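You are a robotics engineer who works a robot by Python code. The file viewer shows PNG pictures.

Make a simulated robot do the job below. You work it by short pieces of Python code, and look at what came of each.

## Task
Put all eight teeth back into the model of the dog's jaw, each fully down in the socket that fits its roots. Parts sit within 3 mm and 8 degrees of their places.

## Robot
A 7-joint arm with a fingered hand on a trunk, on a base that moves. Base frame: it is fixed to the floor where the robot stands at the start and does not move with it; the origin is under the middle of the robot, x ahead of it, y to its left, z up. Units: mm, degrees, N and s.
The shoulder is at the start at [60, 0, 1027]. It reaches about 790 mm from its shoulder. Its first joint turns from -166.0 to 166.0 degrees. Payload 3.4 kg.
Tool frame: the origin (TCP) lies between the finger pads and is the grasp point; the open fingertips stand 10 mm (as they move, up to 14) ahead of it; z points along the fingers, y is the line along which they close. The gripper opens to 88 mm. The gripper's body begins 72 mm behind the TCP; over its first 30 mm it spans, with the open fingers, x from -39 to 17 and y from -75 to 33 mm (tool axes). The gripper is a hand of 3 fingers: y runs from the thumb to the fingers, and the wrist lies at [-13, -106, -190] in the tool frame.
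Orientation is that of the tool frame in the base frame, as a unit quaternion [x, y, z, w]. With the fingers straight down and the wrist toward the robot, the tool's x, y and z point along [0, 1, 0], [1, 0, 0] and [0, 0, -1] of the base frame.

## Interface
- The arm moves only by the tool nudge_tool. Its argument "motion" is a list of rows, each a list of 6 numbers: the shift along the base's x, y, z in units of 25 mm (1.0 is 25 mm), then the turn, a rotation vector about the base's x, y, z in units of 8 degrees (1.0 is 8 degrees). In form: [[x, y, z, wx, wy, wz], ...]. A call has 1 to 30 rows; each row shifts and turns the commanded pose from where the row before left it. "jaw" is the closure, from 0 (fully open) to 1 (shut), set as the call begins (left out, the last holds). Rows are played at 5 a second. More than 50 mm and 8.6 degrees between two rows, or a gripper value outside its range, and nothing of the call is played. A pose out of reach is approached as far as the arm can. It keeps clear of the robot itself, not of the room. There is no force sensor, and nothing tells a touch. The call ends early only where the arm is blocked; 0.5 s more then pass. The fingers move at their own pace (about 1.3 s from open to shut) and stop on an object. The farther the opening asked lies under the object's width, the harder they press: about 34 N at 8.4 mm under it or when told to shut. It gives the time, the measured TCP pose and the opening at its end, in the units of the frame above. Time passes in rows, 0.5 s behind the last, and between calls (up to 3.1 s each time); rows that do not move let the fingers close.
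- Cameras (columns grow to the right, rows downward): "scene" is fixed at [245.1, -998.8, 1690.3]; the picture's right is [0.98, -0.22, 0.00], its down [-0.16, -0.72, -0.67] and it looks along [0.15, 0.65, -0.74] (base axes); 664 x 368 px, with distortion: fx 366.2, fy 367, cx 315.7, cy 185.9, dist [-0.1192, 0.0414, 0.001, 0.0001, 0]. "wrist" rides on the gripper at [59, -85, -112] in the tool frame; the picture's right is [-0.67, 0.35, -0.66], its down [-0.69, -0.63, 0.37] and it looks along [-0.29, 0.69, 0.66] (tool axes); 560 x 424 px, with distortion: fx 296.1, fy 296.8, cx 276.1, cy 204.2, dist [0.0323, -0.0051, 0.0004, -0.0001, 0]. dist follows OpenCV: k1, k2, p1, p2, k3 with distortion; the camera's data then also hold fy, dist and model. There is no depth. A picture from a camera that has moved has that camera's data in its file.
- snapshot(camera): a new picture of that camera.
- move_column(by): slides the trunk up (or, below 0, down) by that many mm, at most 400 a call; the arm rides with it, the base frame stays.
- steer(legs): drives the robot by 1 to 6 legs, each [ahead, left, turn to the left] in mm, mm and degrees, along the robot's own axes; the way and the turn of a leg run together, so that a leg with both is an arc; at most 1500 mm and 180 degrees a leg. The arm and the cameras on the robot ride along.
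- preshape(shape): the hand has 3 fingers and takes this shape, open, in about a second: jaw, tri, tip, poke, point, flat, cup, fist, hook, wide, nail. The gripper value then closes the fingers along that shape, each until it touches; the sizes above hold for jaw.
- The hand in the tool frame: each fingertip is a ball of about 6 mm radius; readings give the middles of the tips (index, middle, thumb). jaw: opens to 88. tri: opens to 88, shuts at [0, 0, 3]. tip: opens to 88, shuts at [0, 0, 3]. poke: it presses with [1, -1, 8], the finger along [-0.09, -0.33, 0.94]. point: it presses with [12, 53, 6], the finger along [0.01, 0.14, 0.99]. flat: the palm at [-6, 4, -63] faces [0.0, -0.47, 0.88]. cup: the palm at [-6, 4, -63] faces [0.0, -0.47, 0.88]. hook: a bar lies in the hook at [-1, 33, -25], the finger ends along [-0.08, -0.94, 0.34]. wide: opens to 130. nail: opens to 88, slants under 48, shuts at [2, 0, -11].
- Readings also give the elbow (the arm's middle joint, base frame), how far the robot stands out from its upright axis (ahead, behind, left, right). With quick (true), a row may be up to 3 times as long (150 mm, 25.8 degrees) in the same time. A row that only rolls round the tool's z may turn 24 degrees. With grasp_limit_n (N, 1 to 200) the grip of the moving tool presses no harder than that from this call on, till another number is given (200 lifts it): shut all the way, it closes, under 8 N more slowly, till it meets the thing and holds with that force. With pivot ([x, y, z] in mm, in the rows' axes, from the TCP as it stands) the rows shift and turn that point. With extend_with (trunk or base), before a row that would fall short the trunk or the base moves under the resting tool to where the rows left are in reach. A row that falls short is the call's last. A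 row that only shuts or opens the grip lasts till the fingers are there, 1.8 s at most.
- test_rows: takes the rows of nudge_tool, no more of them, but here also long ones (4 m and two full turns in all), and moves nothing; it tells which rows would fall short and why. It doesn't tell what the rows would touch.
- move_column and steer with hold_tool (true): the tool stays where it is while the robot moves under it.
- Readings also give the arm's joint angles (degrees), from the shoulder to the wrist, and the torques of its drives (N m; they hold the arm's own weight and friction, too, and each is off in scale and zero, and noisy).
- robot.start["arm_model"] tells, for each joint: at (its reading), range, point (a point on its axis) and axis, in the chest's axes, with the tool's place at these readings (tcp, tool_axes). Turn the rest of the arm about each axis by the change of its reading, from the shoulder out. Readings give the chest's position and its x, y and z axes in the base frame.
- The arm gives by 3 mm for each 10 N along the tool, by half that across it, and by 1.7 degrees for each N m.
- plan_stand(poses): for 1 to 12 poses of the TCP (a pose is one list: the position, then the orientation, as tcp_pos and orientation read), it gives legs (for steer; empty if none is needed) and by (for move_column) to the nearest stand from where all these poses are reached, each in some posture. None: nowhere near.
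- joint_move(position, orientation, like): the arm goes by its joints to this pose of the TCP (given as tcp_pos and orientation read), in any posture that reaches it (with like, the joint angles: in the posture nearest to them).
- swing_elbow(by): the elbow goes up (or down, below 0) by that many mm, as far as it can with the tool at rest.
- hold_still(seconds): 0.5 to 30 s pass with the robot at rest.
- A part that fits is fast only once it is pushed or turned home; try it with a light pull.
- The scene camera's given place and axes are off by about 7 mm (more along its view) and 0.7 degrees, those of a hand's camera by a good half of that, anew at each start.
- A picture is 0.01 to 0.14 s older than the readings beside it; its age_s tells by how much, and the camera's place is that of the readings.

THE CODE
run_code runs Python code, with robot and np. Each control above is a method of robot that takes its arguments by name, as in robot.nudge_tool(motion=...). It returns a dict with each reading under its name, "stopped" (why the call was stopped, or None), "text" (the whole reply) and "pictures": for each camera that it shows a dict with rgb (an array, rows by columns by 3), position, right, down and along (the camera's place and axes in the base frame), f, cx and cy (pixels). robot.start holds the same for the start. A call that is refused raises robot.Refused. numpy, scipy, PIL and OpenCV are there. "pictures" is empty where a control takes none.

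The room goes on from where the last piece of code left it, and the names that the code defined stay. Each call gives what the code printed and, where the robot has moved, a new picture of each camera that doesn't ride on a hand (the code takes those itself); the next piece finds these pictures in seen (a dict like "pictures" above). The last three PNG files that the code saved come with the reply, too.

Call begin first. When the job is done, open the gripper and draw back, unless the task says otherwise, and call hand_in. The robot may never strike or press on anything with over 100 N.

Request:
begin()

```text
The code runs in /workdir/runs/start0.
clock: 0.0
tcp_pos: [216.9, -254.8, 1208.1]
orientation: [0.707, 0.707, 0.0, -0.001]
grip_width: 87.5
shape: jaw
fingertips: [[4.6, 49.3, 1.9], [-8.7, 50.5, 2.9], [0.3, -49.9, 1.2]]
joint angles: [44.1, -13.8, -27.0, 87.8, 28.5, 91.1, -67.1]
joint torques: [-0.04, -2.97, 0.6, -5.11, 0.4, -0.12, 0.08]
elbow: [26.6, 11.3, 1287.0]
trunk travel left (down, up): [-500.0, 90.0]
robot x, y, heading: [0.6, -1.2, 0.0]
stands out: [281.0, 245.0, 237.0, 314.0]
chest position: [0.2, -0.3, 1026.4]
chest axes: [[1.0, 0.0, 0.0009], [0.0, 1.0, -0.0002], [-0.0009, 0.0002, 1.0]]
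at 0 s; pictures: scene
```

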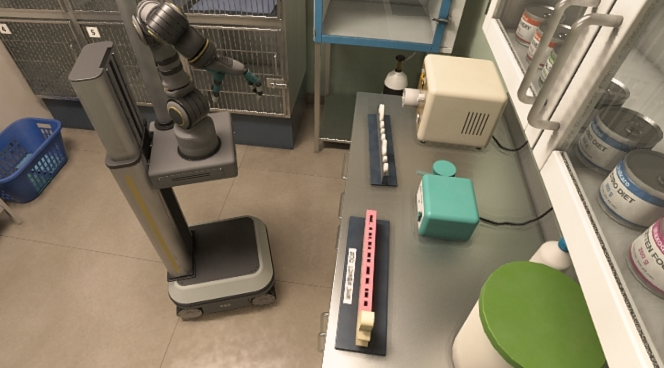

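```python
import cv2, json
from PIL import Image
s=robot.start
print(s.keys())
for k,v in s.items():
    if k not in('pictures','text'): print(k,v)
p=s['pictures']['scene']
print({k:v for k,v in p.items() if k!='rgb'})
im=Image.fromarray(p['rgb']).crop((300,70,480,368)).resize((720,1192),Image.BICUBIC); im.save('a.png')
r=robot.snapshot(camera='wrist')
p=r['pictures']['wrist']
print({k:v for k,v in p.items() if k!='rgb'})
Image.fromarray(p['rgb']).save('b.png')
```

```text
dict_keys(['stopped', 'text', 'clock', 'tcp_pos', 'orientation', 'grip_width', 'shape', 'fingertips', 'joint angles', 'joint torques', 'elbow', 'trunk travel left (down, up)', 'robot x, y, heading', 'stands out', 'chest position', 'chest axes', 'pictures', 'arm_model'])
stopped None
clock 0.0
tcp_pos [216.9, -254.8, 1208.1]
orientation [0.707, 0.707, 0.0, -0.001]
grip_width 87.5
shape jaw
fingertips [[4.6, 49.3, 1.9], [-8.7, 50.5, 2.9], [0.3, -49.9, 1.2]]
joint angles [44.1, -13.8, -27.0, 87.8, 28.5, 91.1, -67.1]
joint torques [-0.04, -2.97, 0.6, -5.11, 0.4, -0.12, 0.08]
elbow [26.6, 11.3, 1287.0]
trunk travel left (down, up) [-500.0, 90.0]
robot x, y, heading [0.6, -1.2, 0.0]
stands out [281.0, 245.0, 237.0, 314.0]
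chest position [0.2, -0.3, 1026.4]
chest axes [[1.0, 0.0, 0.0009], [0.0, 1.0, -0.0002], [-0.0009, 0.0002, 1.0]]
arm_model {'at': [44.05, -13.76, -26.98, 87.77, 28.48, 91.09, -67.06], 'range': [[-164.0, 164.0], [-84.0, 118.0], [-147.0, 147.0], [2.0, 147.0], [-164.0, 164.0], [-115.0, 115.0], [-172.0, 172.0]], 'point': [[60.8, -0.2, -153.2], [60.9, -0.2, 0.3], [47.6, 12.7, 76.2], [27.1, 11.0, 260.5], [50.7, -73.6, 318.2], [114.0, -268.1, 370.9], [156.1, -268.2, 314.9]], 'axis': [[-0.0009, 0.0002, -1.0], [0.6953, 0.7187, -0.0004], [-0.1701, 0.1652, 0.9715], [0.9365, 0.334, 0.1072], [0.2999, -0.9208, 0.2492], [0.7364, 0.3896, 0.5532], [0.6007, -0.0002, -0.7995]], 'slides': [False, False, False, False, False, False, False], 'tcp': [219.7, -255.5, 180.9], 'tool_axes': [[0.0002, 1.0, 0.0], [1.0, -0.0002, -0.0014], [-0.0014, 0.0, -1.0]]}
{'position': array([ 245.1, -998.8, 1690.3]), 'right': array([ 0.9754, -0.2205,  0.    ]), 'down': array([-0.1637, -0.724 , -0.6701]), 'along': array([ 0.1478,  0.6536, -0.7422]), 'f': 366.2, 'cx': 315.7, 'cy': 185.9, 'fy': 367.0, 'dist': array([-1.192e-01,  4.140e-02,  1.000e-03,  1.000e-04,  0.000e+00]), 'model': 'radial', 'age_s': 0.11}
{'position': array([ 133.7, -194.8, 1319.2]), 'right': array([ 0.3491, -0.669 ,  0.6561]), 'down': array([-0.6288, -0.6864, -0.3654]), 'along': array([ 0.6948, -0.285 , -0.6604]), 'f': 296.1, 'cx': 276.1, 'cy': 204.2, 'fy': 296.8, 'dist': array([ 0.0323, -0.0051,  0.0004, -0.0001,  0.    ]), 'model': 'radial', 'age_s': 0.038}
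at 0 s; pictures: a.png, b.png
```

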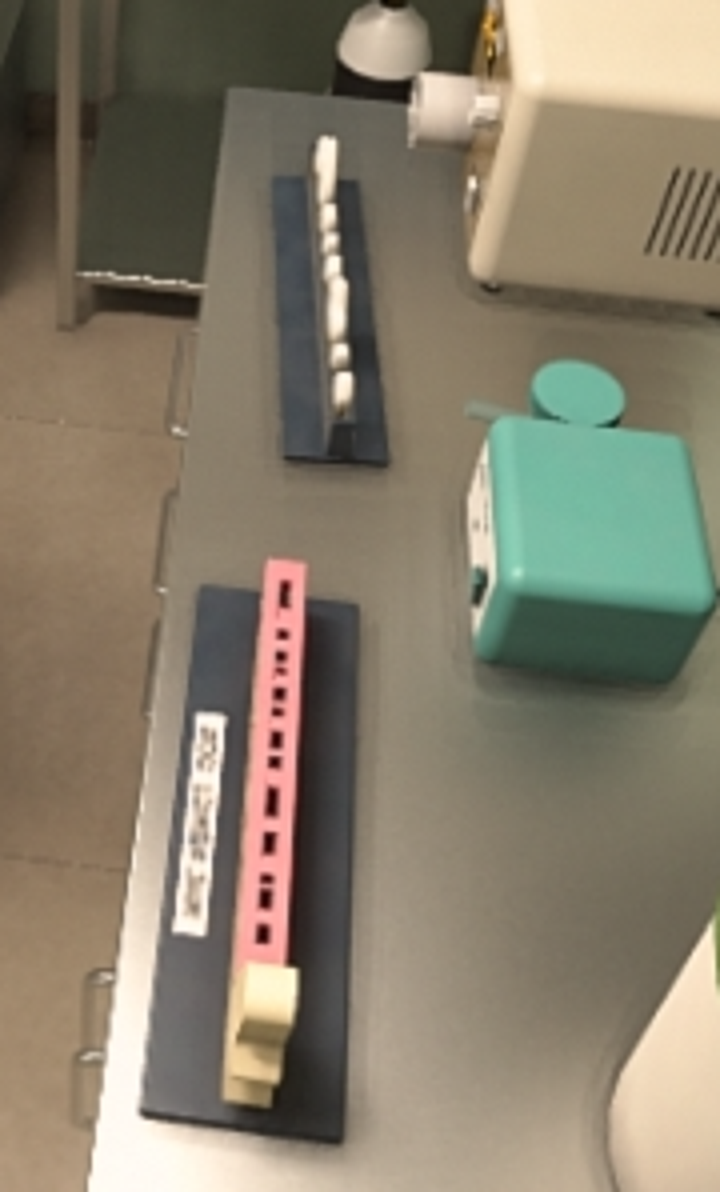

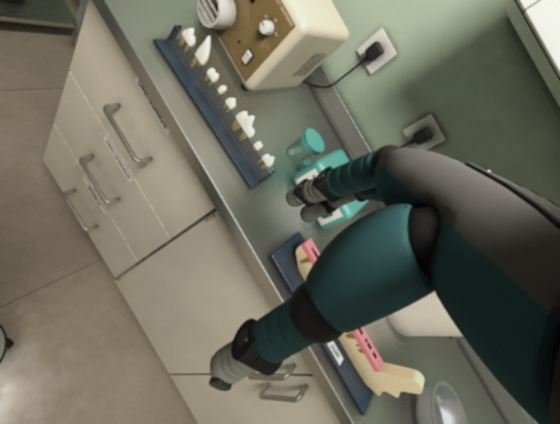

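```python
from scipy.spatial.transform import Rotation as Rot
import pickle
np.set_printoptions(precision=2,suppress=True,linewidth=150)
def K(p): return np.array([[p['f'],0,p['cx']],[0,p['fy'],p['cy']],[0,0,1.]])
def Rc(p): return np.array([p['right'],p['down'],p['along']]).T
def ray(p,uv):
    n=cv2.undistortPoints(np.array([[uv]],float),K(p),np.array(p['dist']))[0,0]
    d=Rc(p)@np.array([n[0],n[1],1.]); return np.array(p['position']),d/np.linalg.norm(d)
def proj(p,X):
    X=np.atleast_2d(np.array(X,float)); c=(X-p['position'])@Rc(p)
    return cv2.projectPoints(c,np.zeros(3),np.zeros(3),K(p),np.array(p['dist']))[0][:,0]
def tri(obs):
    A=np.zeros((3,3));b=np.zeros(3);rs=[]
    for p,uv in obs:
        o,d=ray(p,uv);M=np.eye(3)-np.outer(d,d);A+=M;b+=M@o;rs.append((o,M))
    X=np.linalg.solve(A,b); return X,[round(float(np.linalg.norm(M@(X-o))),1) for o,M in rs]
def onz(p,uv,z):
    o,d=ray(p,uv); return o+d*(z-o[2])/d[2]
def crop(p,box,sc,fn):
    im=Image.fromarray(p['rgb']).crop(box); im=im.resize((int(im.width*sc),int(im.height*sc)),Image.BICUBIC); im.save(fn)
S0=s['pictures']['scene']; W0=p
crop(W0,(140,10,300,200),5,'a.png'); crop(W0,(260,220,440,424),5,'b.png')
print(tri([(S0,(370.6,184.4)),(W0,(252,188))]))
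print(tri([(S0,(368,114.5)),(W0,(153,41))]))
print(tri([(S0,(350,217)),(W0,(270,252))]))
print(tri([(S0,(335,348)),(W0,(362,415))]))
```

```text
(array([ 569.5 , -316.52,  884.03]), [2.8, 2.8])
(array([674.36,  23.92, 874.39]), [1.8, 1.8])
(array([ 475.76, -420.86,  885.94]), [4.0, 4.0])
(array([ 342.53, -757.42,  890.1 ]), [0.6, 0.6])
at 0 s; pictures: a.png, b.png
```

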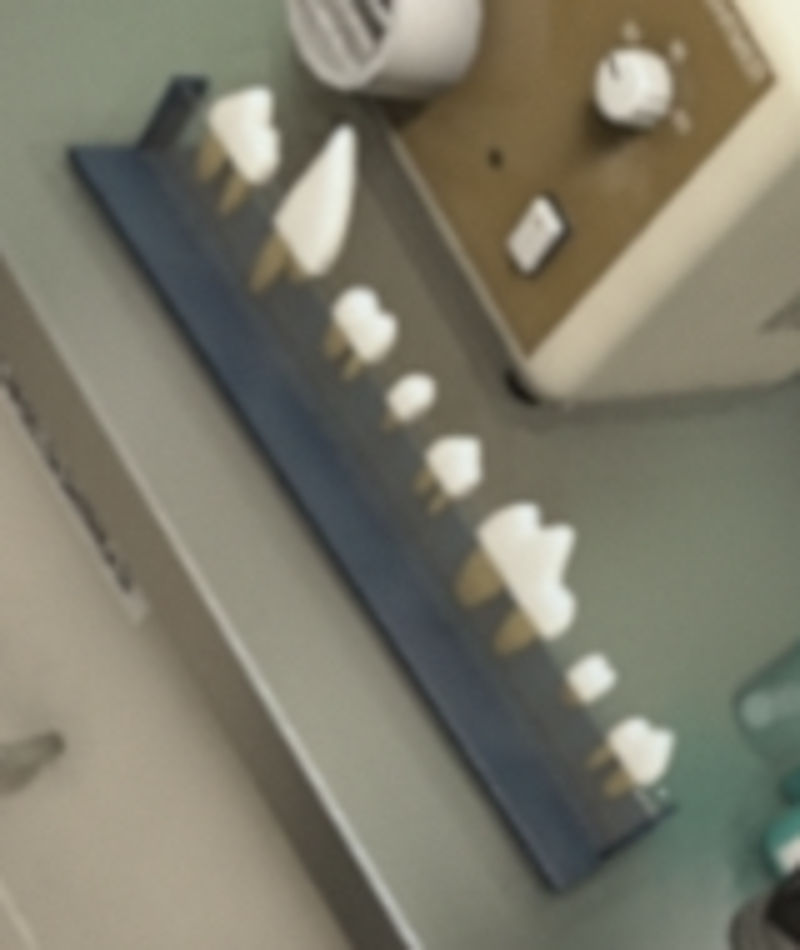

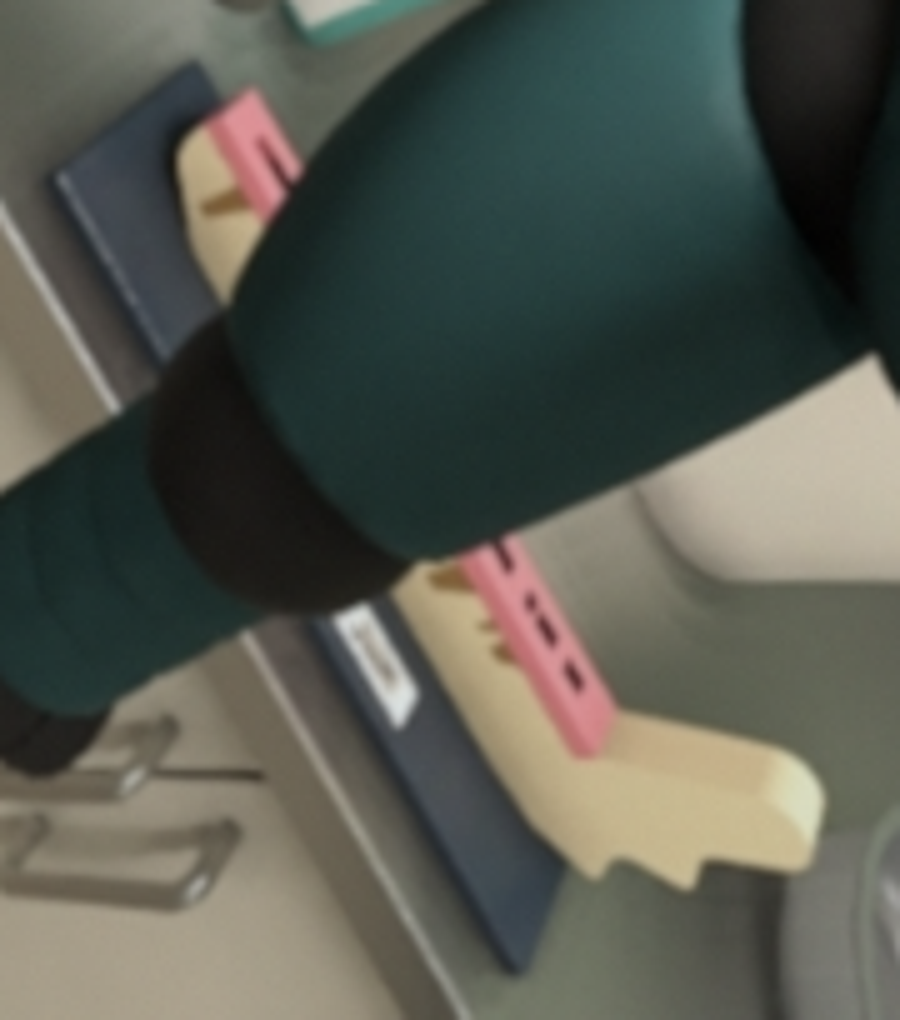

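```python
for n,uv in dict(e1=(357,92),e2=(322,366),e3=(342,215),r1=(368,114),r2=(389,115),r3=(397,186),r4=(371,185),j1=(350,217),j2=(390,221),j3=(386,355),j4=(335,349),teal1=(418,236),teal2=(467,240),cream=(417,141),bucket=(452,350)).items():
    print(n,onz(S0,uv,880))
for uv in [(90,0),(215,210),(350,424)]: print(onz(W0,uv,880))
for uv in [(178,318),(276,302),(262,235)]: print('base',onz(S0,uv,30))
for uv in [(535,135),(545,60),(520,100)]: print('handle ray',ray(S0,uv))
Image.fromarray(S0['rgb']).resize((1328,736),Image.BICUBIC).save('a.png')
```

```text
e1 [674.01 162.67 880.  ]
e2 [ 307.03 -785.03  880.  ]
e3 [ 453.88 -407.64  880.  ]
r1 [670.83  17.29 880.  ]
r2 [744.5   -4.48 880.  ]
r3 [ 644.13 -339.29  880.  ]
r4 [ 568.87 -318.19  880.  ]
j1 [ 473.69 -419.3   880.  ]
j2 [ 577.71 -457.34  880.  ]
j3 [ 446.09 -794.42  880.  ]
j4 [ 342.64 -756.62  880.  ]
teal1 [ 634.15 -521.68  880.  ]
teal2 [ 759.47 -564.85  880.  ]
cream [ 786.99 -161.07  880.  ]
bucket [ 590.43 -819.89  880.  ]
[619.03 121.02 880.  ]
[ 467.79 -282.64  880.  ]
[ 319.1  -739.09  880.  ]
base [-242.82 -210.15   30.  ]
base [ 224.77 -224.94   30.  ]
base [209.46 175.9   30.  ]
handle ray (array([ 245.1, -998.8, 1690.3]), array([ 0.66,  0.52, -0.54]))
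handle ray (array([ 245.1, -998.8, 1690.3]), array([ 0.68,  0.61, -0.4 ]))
handle ray (array([ 245.1, -998.8, 1690.3]), array([ 0.64,  0.59, -0.49]))
at 0 s; pictures: a.png
```

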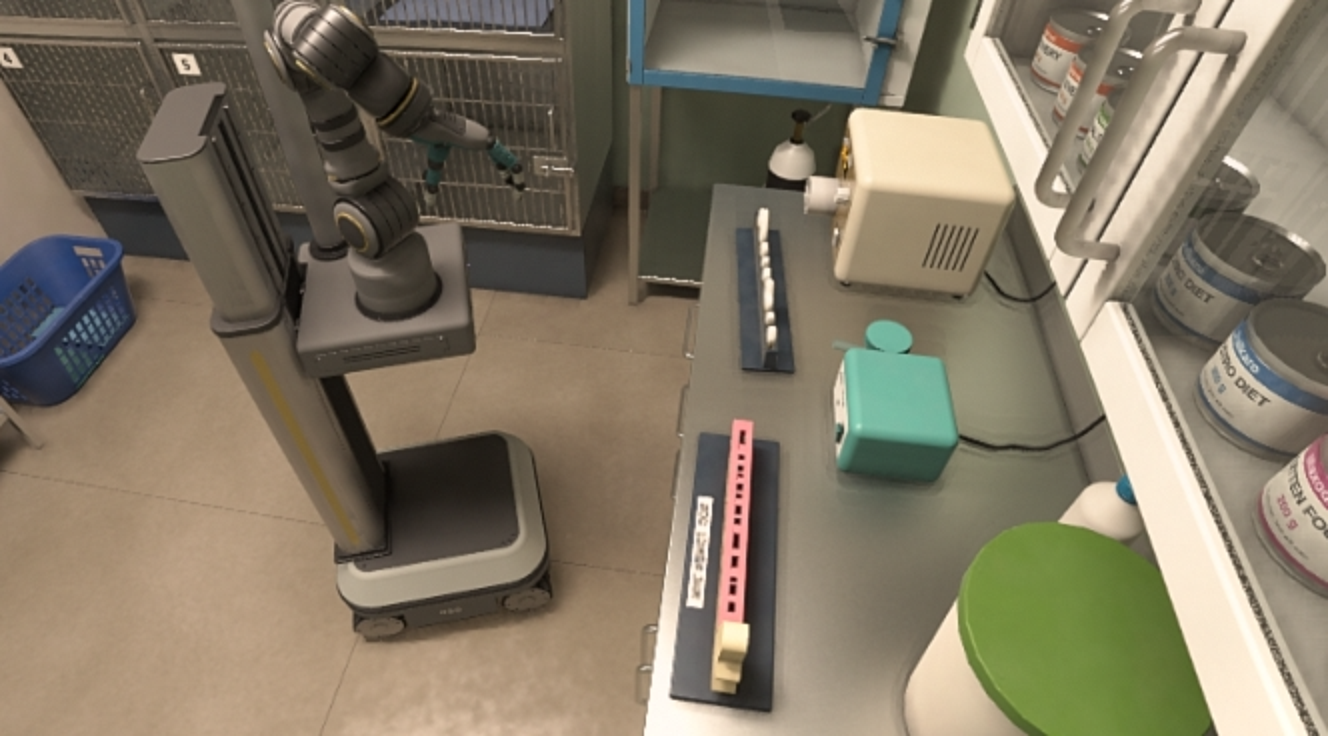

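```python
r=robot.steer(legs=[[0,0,-21.2],[130,-130,0]])
print(r['text'])
```

```text
clock: 2.8
tcp_pos: [186.5, -484.5, 1207.9]
orientation: [0.824, 0.567, 0.0, 0.001]
grip_width: 87.6
shape: jaw
fingertips: [[4.6, 49.3, 1.9], [-8.7, 50.5, 2.9], [0.3, -49.9, 1.2]]
joint angles: [44.1, -13.8, -27.0, 87.8, 28.5, 91.1, -67.1]
joint torques: [-0.12, -2.92, 0.83, -4.59, 0.4, -0.21, 0.07]
elbow: [103.0, -167.7, 1286.8]
trunk travel left (down, up): [-500.0, 90.0]
robot x, y, heading: [74.6, -173.4, -20.9]
stands out: [281.0, 278.0, 281.0, 313.0]
chest position: [74.6, -167.8, 1027.4]
chest axes: [[0.9337, -0.3581, 0.0015], [0.3581, 0.9337, -0.0009], [-0.0011, 0.0013, 1.0]]
at 3 s; pictures: scene
```

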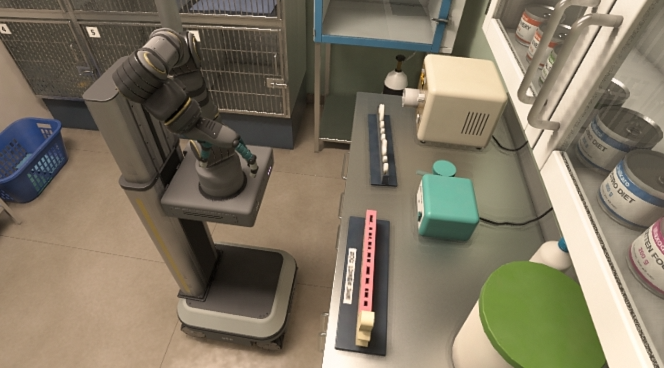

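```python
H=np.radians(-21.2)
Wm=Rot.from_euler('z',H).as_matrix()   # work frame -> base
def B(x): return Wm@np.array(x,float)
def Wk(x): return np.array(x,float)@Wm
R0=np.array([[0,1,0],[1,0,0],[0,0,-1.]]).T
def ori(yaw=0,tn=0,tt=0):
    # yaw about z, tn about work n axis, tt about work t axis
    return Rot.from_matrix(Wm@Rot.from_euler('z',yaw,degrees=True).as_matrix()@Rot.from_euler('yx',[tt,tn],degrees=True).as_matrix()@R0)
last=r
def pose(r=None):
    r=r or last
    return np.array(r['tcp_pos'],float),Rot.from_quat(r['orientation'])
def show(r=None):
    r=r or last
    P,R=pose(r); e=(R*ori().inv()).as_rotvec(degrees=True)
    print('t',r['clock'],'W',Wk(P),'rot',Wk(e),'grip',r['grip_width'],'stop',r['stopped'],'q',r['joint angles'])
def rows_to(P,R,P0,R0_,step=25,rstep=6):
    d=P-P0; w=(R*R0_.inv()).as_rotvec(degrees=True)
    n=int(max(1,np.ceil(np.linalg.norm(d)/step),np.ceil(np.linalg.norm(w)/rstep)))
    return [list(d/n/25)+list(w/n/8)]*n
def nudge(rows,**kw):
    global last
    for i in range(0,len(rows),30):
        last=robot.nudge_tool(motion=[[float(v) for v in x] for x in rows[i:i+30]],**kw)
        if last['stopped']: print('STOPPED',last['stopped']); break
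    return last
def go(Pw,R=None,step=25,rstep=6,**kw):
    P0,Rr=pose()
    if R is None: R=Rr
    return nudge(rows_to(B(Pw),R,P0,Rr,step,rstep),**kw)
shots=[]
def snap(fn=None,sc=2,cam='wrist'):
    global last
    r=robot.snapshot(camera=cam); p=r['pictures'][cam]
    p=dict(p); 
    if 'tcp_pos' in r: last=r
    p['tcp']=np.array(last['tcp_pos']); p['quat']=np.array(last['orientation']); p['tips']=last['fingertips']
    shots.append(p)
    if fn: crop(p,(0,0,p['rgb'].shape[1],p['rgb'].shape[0]),sc,fn)
    return p
show()
go([560,-380,1120],ori()); show(); print(last['text'])
p=snap('a.png')
```

```text
t 2.8 W [ 349.09 -384.27 1207.9 ] rot [-0.06 -0.09  0.26] grip 87.6 stop None q [44.1, -13.8, -27.0, 87.8, 28.5, 91.1, -67.1]
t 5.2 W [ 560.67 -383.07 1119.6 ] rot [-0.03  0.16 -0.24] grip 87.6 stop None q [32.8, 6.4, -13.7, 84.9, 30.0, 64.4, -52.8]
clock: 5.2
tcp_pos: [384.2, -559.9, 1119.6]
orientation: [0.826, 0.563, -0.001, -0.001]
grip_width: 87.6
shape: jaw
fingertips: [[4.6, 49.3, 1.9], [-8.7, 50.5, 2.9], [0.3, -49.9, 1.2]]
joint angles: [32.8, 6.4, -13.7, 84.9, 30.0, 64.4, -52.8]
joint torques: [-0.57, -7.21, 0.03, -5.18, 0.31, -0.27, 0.12]
elbow: [162.4, -244.8, 1282.6]
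joints allow a turn about the tool's z of: [140.0, -60.0]
trunk travel left (down, up): [-500.0, 90.0]
robot x, y, heading: [74.5, -173.3, -20.9]
stands out: [492.0, 278.0, 281.0, 315.0]
chest position: [75.5, -169.0, 1025.3]
chest axes: [[0.9337, -0.3582, 0.0004], [0.3582, 0.9337, -0.0001], [-0.0003, 0.0003, 1.0]]
at 5 s; pictures: scene, a.png
```

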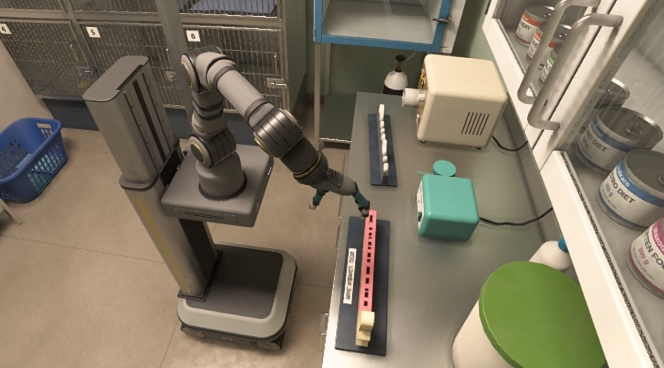

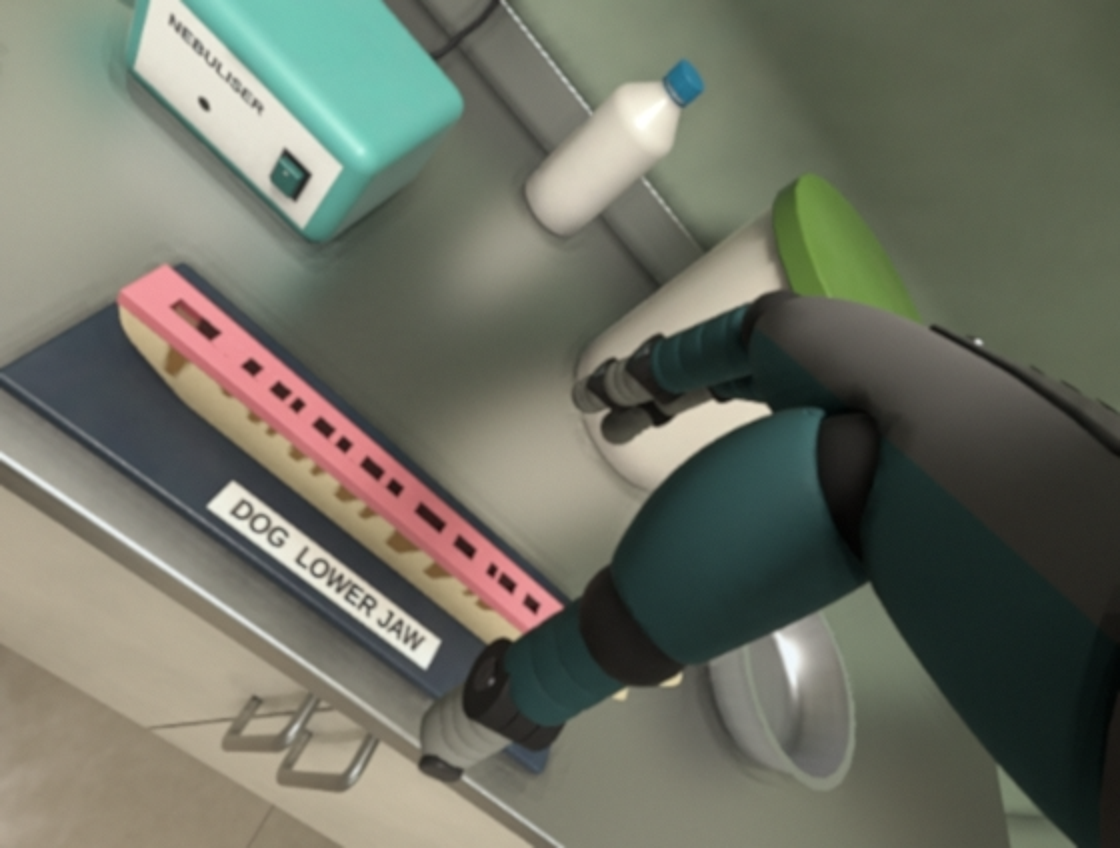

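```python
J=[p]
for i,(n_,t_,z_) in enumerate([(560,-300,1040),(560,-380,1040),(560,-460,1040)]):
    go([n_,t_,z_],ori()); show(); J.append(snap('abc'[i]+'.png'))
```

```text
t 6.8 W [ 559.28 -296.52 1038.9 ] rot [0.06 0.09 0.17] grip 87.6 stop None q [26.2, -5.0, -7.9, 112.4, 27.8, 44.3, -49.4]
t 9.0 W [ 560.57 -382.25 1040.7 ] rot [0.06 0.09 0.17] grip 87.6 stop None q [32.1, 7.1, -14.4, 98.7, 35.4, 52.3, -62.5]
t 10.3 W [ 559.81 -458.27 1040.6 ] rot [ 0.15 -0.38 -0.15] grip 87.6 stop None q [39.6, 20.1, -16.6, 82.4, 41.1, 60.6, -68.9]
at 10 s; pictures: scene, a.png, b.png, c.png
```

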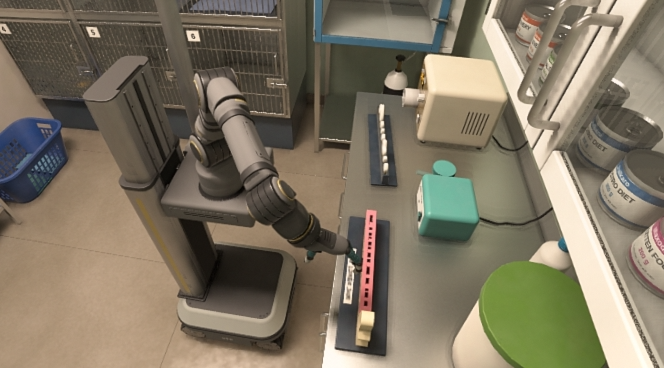

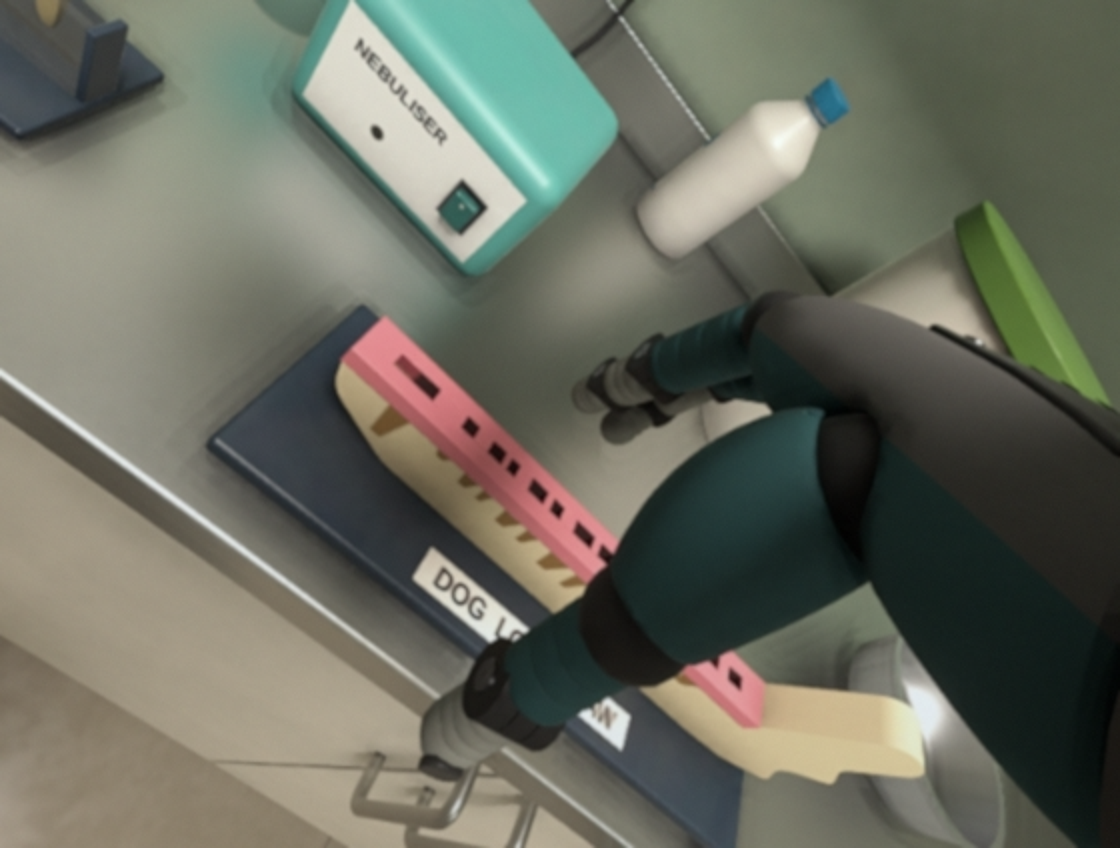

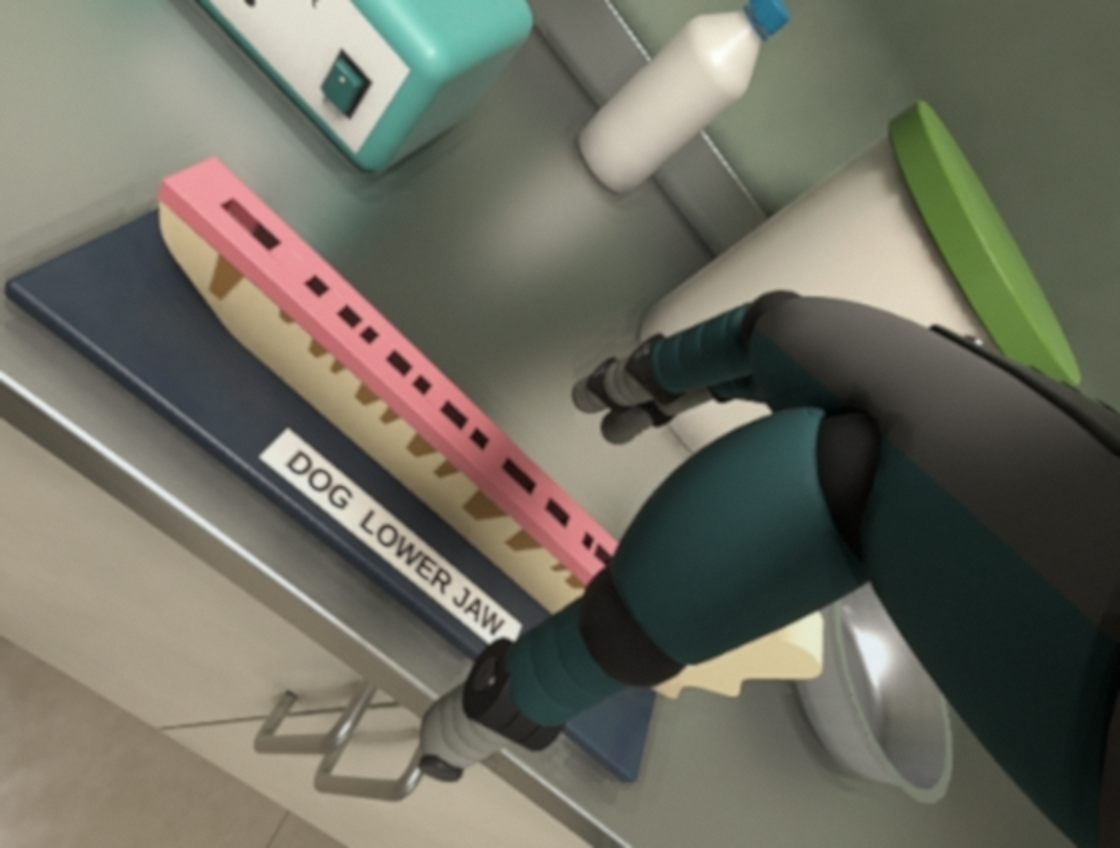

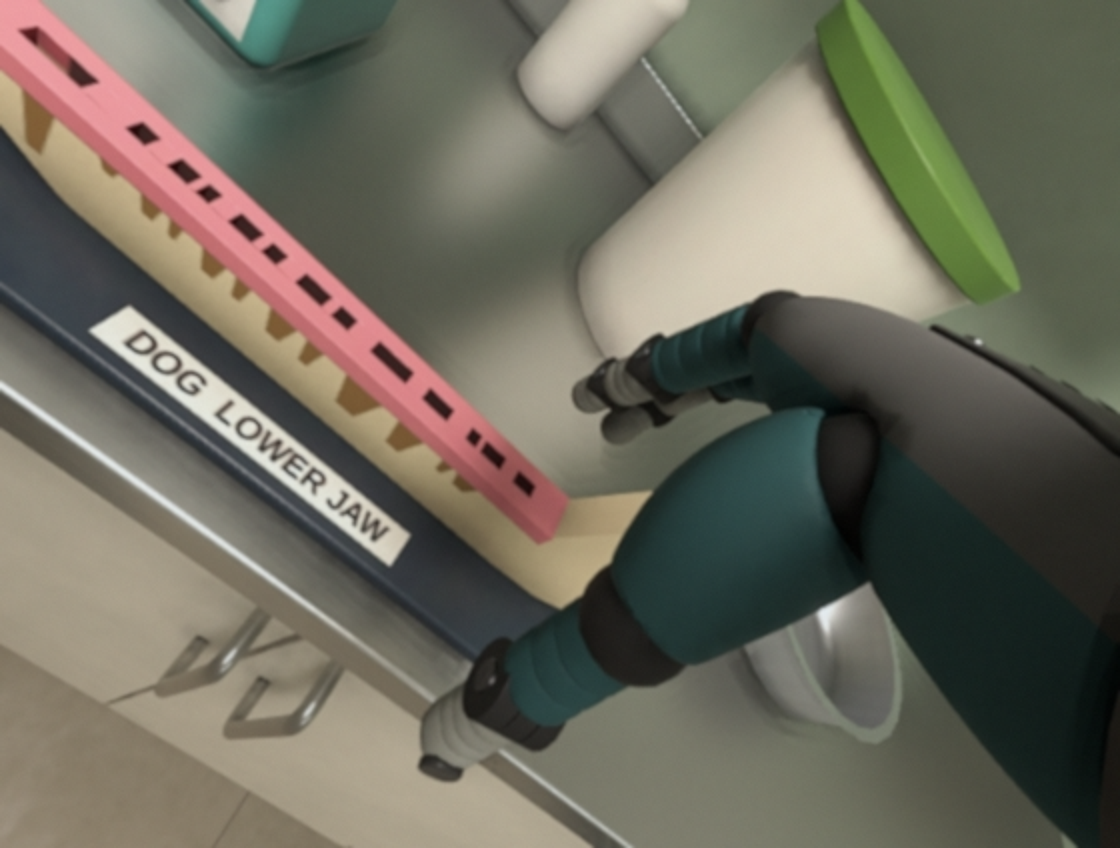

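```python
def h(u,v): return (u/2-0.25,v/2-0.25)
def T(*o):
    X,e=tri([(p,h(*uv)) for p,uv in o]); print(Wk(X),e); return Wk(X)
T((J[0],(167,264)),(J[1],(385,316)),(J[2],(214,156)))
T((J[0],(120,294)),(J[1],(343,356)),(J[2],(161,182)))
T((J[0],(252,367)),(J[1],(470,427)),(J[2],(316,286)),(J[3],(143,133)))
T((J[0],(532,603)),(J[1],(735,679)),(J[3],(524,484)))
T((J[0],(465,547)),(J[2],(557,513)),(J[3],(438,404)))
T((J[0],(235,481)),(J[1],(432,547)),(J[2],(288,429)),(J[3],(130,306)))
T((J[1],(920,740)),(S0,(2*373,2*313)))
T((J[0],(204,103)),(J[1],(377,132)))
T((J[1],(120,20)),(S0,(2*387.5,2*176)))
```

```text
[ 655.71 -233.34  944.43] [0.8, 0.2, 0.9]
[ 629.75 -233.27  940.85] [1.1, 1.8, 1.4]
[ 640.81 -293.29  948.03] [1.1, 0.6, 0.8, 0.9]
[ 641.61 -493.01  950.05] [0.9, 0.2, 0.7]
[ 638.95 -437.71  952.18] [1.0, 0.9, 0.6]
[ 612.19 -325.86  897.61] [1.6, 0.6, 0.9, 1.1]
[ 649.3  -550.59 1015.8 ] [7.5, 7.5]
[ 777.28 -157.33  915.32] [0.2, 0.2]
[689.72 -77.67 918.97] [4.2, 4.2]
at 10 s; pictures: none, as the robot has not moved
```

```python
cmdP,cmdR=pose()
log=[]
def go(Pw,R=None,step=25,rstep=6,**kw):
    global cmdP,cmdR
    if R is None: R=cmdR
    rows=rows_to(B(Pw),R,cmdP,cmdR,step,rstep)
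    r=nudge(rows,**kw)
    cmdP,cmdR=B(Pw),R
    P,Rm=pose(r)
    log.append((Wk(cmdP),cmdR,Wk(P),Rm,r))
    if r['stopped']: cmdP,cmdR=P,Rm
    return r
def show(r=None):
    r=r or last
    P,R=pose(r); e=(R*cmdR.inv()).as_rotvec(degrees=True)
    print('t',r['clock'],'W',Wk(P),'err',Wk(P-cmdP),'roterr',Wk(e),'grip',r['grip_width'],'stop',r['stopped'],'q',r['joint angles'])
def save_state():
    pickle.dump(shots,open('shots.pkl','wb'))
RK=[]
for i,(n_,t_,z_) in enumerate([(580,-100,1040),(580,0,1040),(570,100,1040)]):
    go([n_,t_,z_],ori()); show(); RK.append(snap('abc'[i]+'.png')); show()
```

```text
t 14.0 W [ 581.25  -99.86 1039.9 ] err [ 1.25  0.14 -0.1 ] roterr [-0.13 -0.19  0.01] grip 87.6 stop None q [17.2, -13.0, 18.1, 119.3, 4.4, 35.9, -0.7]
t 14.0 W [ 581.25  -99.86 1039.9 ] err [ 1.25  0.14 -0.1 ] roterr [-0.13 -0.19  0.01] grip 87.6 stop None q [17.2, -13.0, 18.1, 119.3, 4.4, 35.9, -0.7]
t 16.3 W [ 582.45   -1.47 1039.9 ] err [ 2.45 -1.47 -0.1 ] roterr [-0.28  0.19 -0.15] grip 87.6 stop None q [16.6, -9.1, 35.5, 114.5, -11.3, 38.9, 27.1]
t 16.3 W [ 582.45   -1.47 1039.9 ] err [ 2.45 -1.47 -0.1 ] roterr [-0.28  0.19 -0.15] grip 87.6 stop None q [16.6, -9.1, 35.5, 114.5, -11.3, 38.9, 27.1]
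t 17.8 W [ 572.35   98.12 1039.  ] err [ 2.35 -1.88 -1.  ] roterr [-0.47  0.32 -0.15] grip 87.6 stop None q [10.4, 3.0, 49.7, 104.5, -33.7, 48.6, 56.0]
t 17.8 W [ 572.35   98.12 1039.  ] err [ 2.35 -1.88 -1.  ] roterr [-0.47  0.32 -0.15] grip 87.6 stop None q [10.4, 3.0, 49.7, 104.5, -33.7, 48.6, 56.0]
at 18 s; pictures: scene, a.png, b.png, c.png
```

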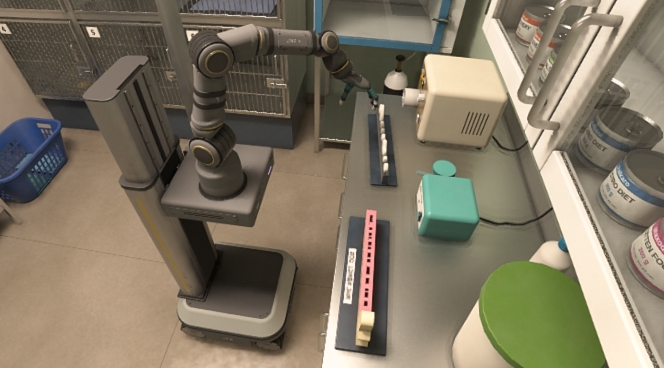

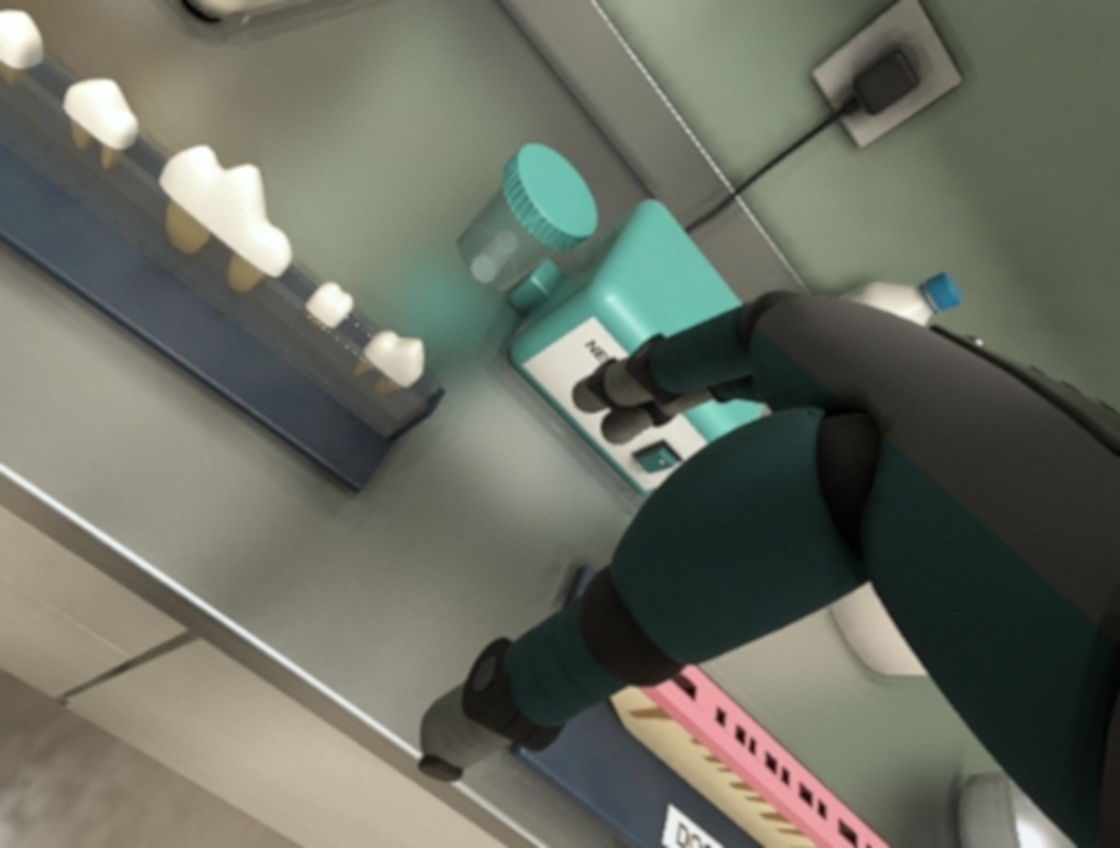

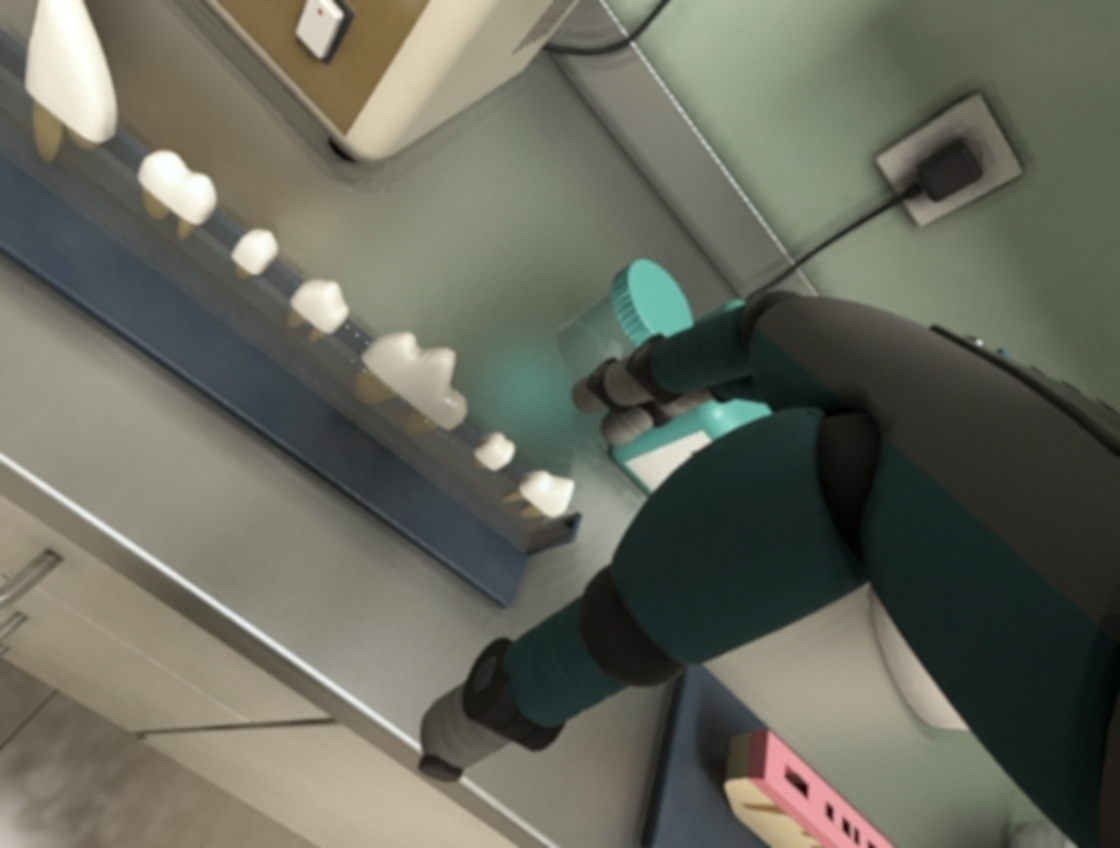

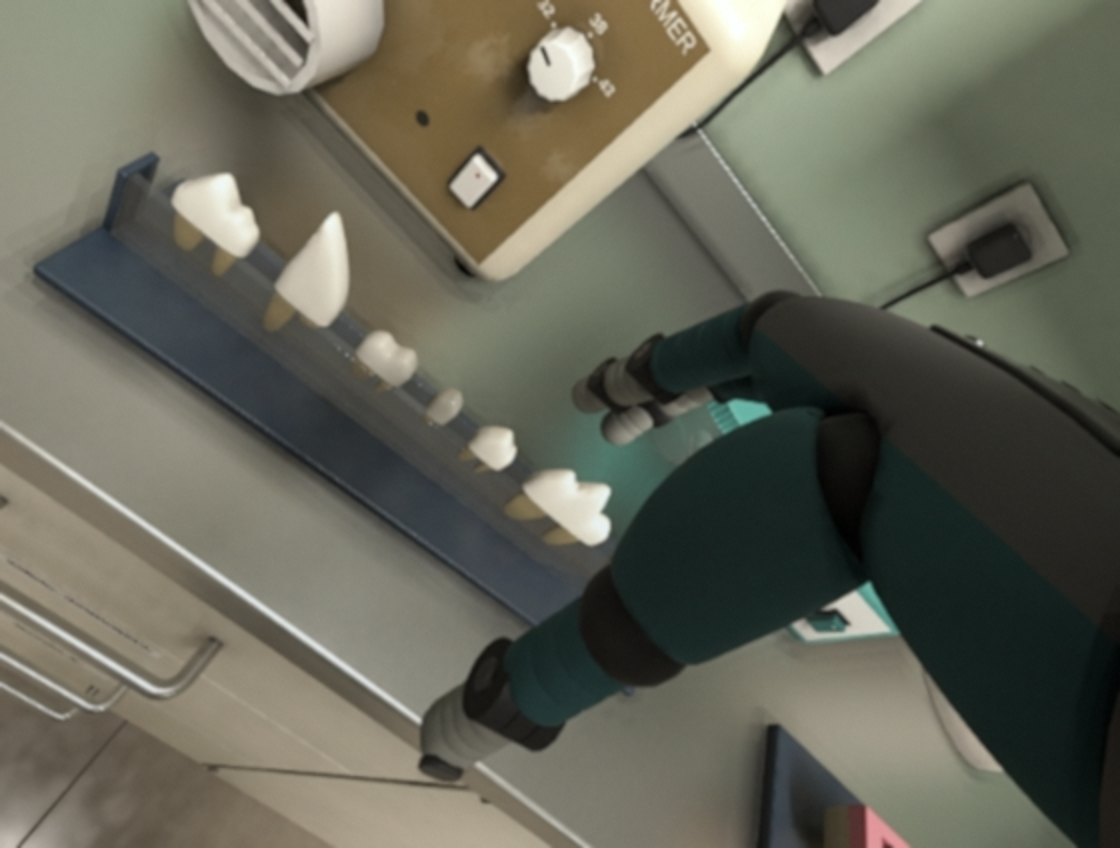

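```python
def grip(j,n=2,**kw):
    return nudge([[0]*6]*n,jaw=j,**kw)
go([570,40,1050],ori())
FT=[]
ims=[]
for sh in ['jaw','tri','tip']:
    last=robot.preshape(shape=sh)
    for j in [0.0,0.4,0.7,0.87,1.0]:
        grip(j,4); p=snap(); p['shape']=sh; p['j']=j; FT.append(p)
        print(sh,j,last['grip_width'],last['fingertips'])
def tile(ims,nc):
    w,h_=ims[0].size; nr=-(-len(ims)//nc); o=Image.new('RGB',(w*nc,h_*nr))
    for i,m in enumerate(ims): o.paste(m,((i%nc)*w,(i//nc)*h_))
    return o
def toolpt(p,x):
    return p['tcp']+Rot.from_quat(p['quat']).apply(x)
def mark(p,box,sc,pts=(),col=(255,0,0),rad=None):
    im=np.array(Image.fromarray(p['rgb']).crop(box).resize((int((box[2]-box[0])*sc),int((box[3]-box[1])*sc)),Image.BICUBIC))
    for i,uv in enumerate(pts):
        c=(int(round((uv[0]+.5-box[0])*sc-.5)),int(round((uv[1]+.5-box[1])*sc-.5)))
        cv2.circle(im,c,2,col,-1)
        if rad is not None: cv2.circle(im,c,int(rad[i]*sc),col,1)
    return Image.fromarray(im)
for k,fn in enumerate('abc'):
    ims=[]
    for p in FT[k*5+1:k*5+5]:
        X=toolpt(p,np.array(p['tips'])); d=(X-p['position'])@p['along']
        ims.append(mark(p,(190,160,370,360),3,proj(p,X),rad=6*296/d))
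    tile(ims,2).save(fn+'.png')
```

```text
jaw 0.0 87.6 [[4.6, 49.3, 1.9], [-8.7, 50.5, 2.9], [0.3, -49.9, 1.2]]
jaw 0.4 51.3 [[4.7, 32.2, 2.5], [-8.9, 33.4, 3.0], [-0.3, -32.7, 1.8]]
jaw 0.7 26.1 [[5.2, 18.6, 2.6], [-9.8, 19.4, 4.5], [0.1, -19.8, 1.9]]
jaw 0.87 11.0 [[4.7, 11.6, 3.2], [-8.7, 11.7, 2.9], [0.0, -11.8, 1.9]]
jaw 1.0 0.2 [[7.1, 0.3, 2.3], [-6.9, 0.7, 3.2], [-0.1, 5.7, 0.4]]
tri 0.0 82.9 [[7.8, 48.4, 1.9], [-8.2, 49.7, 3.3], [0.0, -49.4, 0.9]]
tri 0.4 51.6 [[6.7, 31.5, 3.5], [-8.3, 31.7, 2.4], [-0.1, -32.9, 2.4]]
tri 0.7 26.3 [[7.1, 18.9, 3.3], [-8.3, 18.8, 3.1], [0.2, -20.5, 2.0]]
tri 0.87 10.4 [[7.2, 10.9, 3.1], [-8.1, 10.9, 3.6], [0.3, -10.1, 2.4]]
tri 1.0 0.0 [[5.8, -1.5, 0.6], [-9.8, -6.6, -2.8], [0.5, 10.6, -3.9]]
tip 0.0 87.0 [[0.4, 48.6, 2.2], [-7.8, -2.9, -38.5], [-0.1, -49.5, 1.1]]
tip 0.4 52.4 [[-0.1, 31.7, 2.7], [-7.8, -2.9, -38.5], [0.3, -32.9, 3.3]]
tip 0.7 22.7 [[-0.1, 18.5, 4.1], [-8.2, -3.7, -40.6], [0.2, -20.5, 3.4]]
tip 0.87 10.1 [[0.0, 11.0, 2.9], [-7.4, -3.2, -39.1], [0.0, -11.9, 2.7]]
tip 1.0 0.2 [[5.5, -20.8, -11.0], [-8.2, 3.0, -44.4], [-1.8, 16.8, -8.1]]
at 44 s; pictures: scene, a.png, b.png, c.png
```

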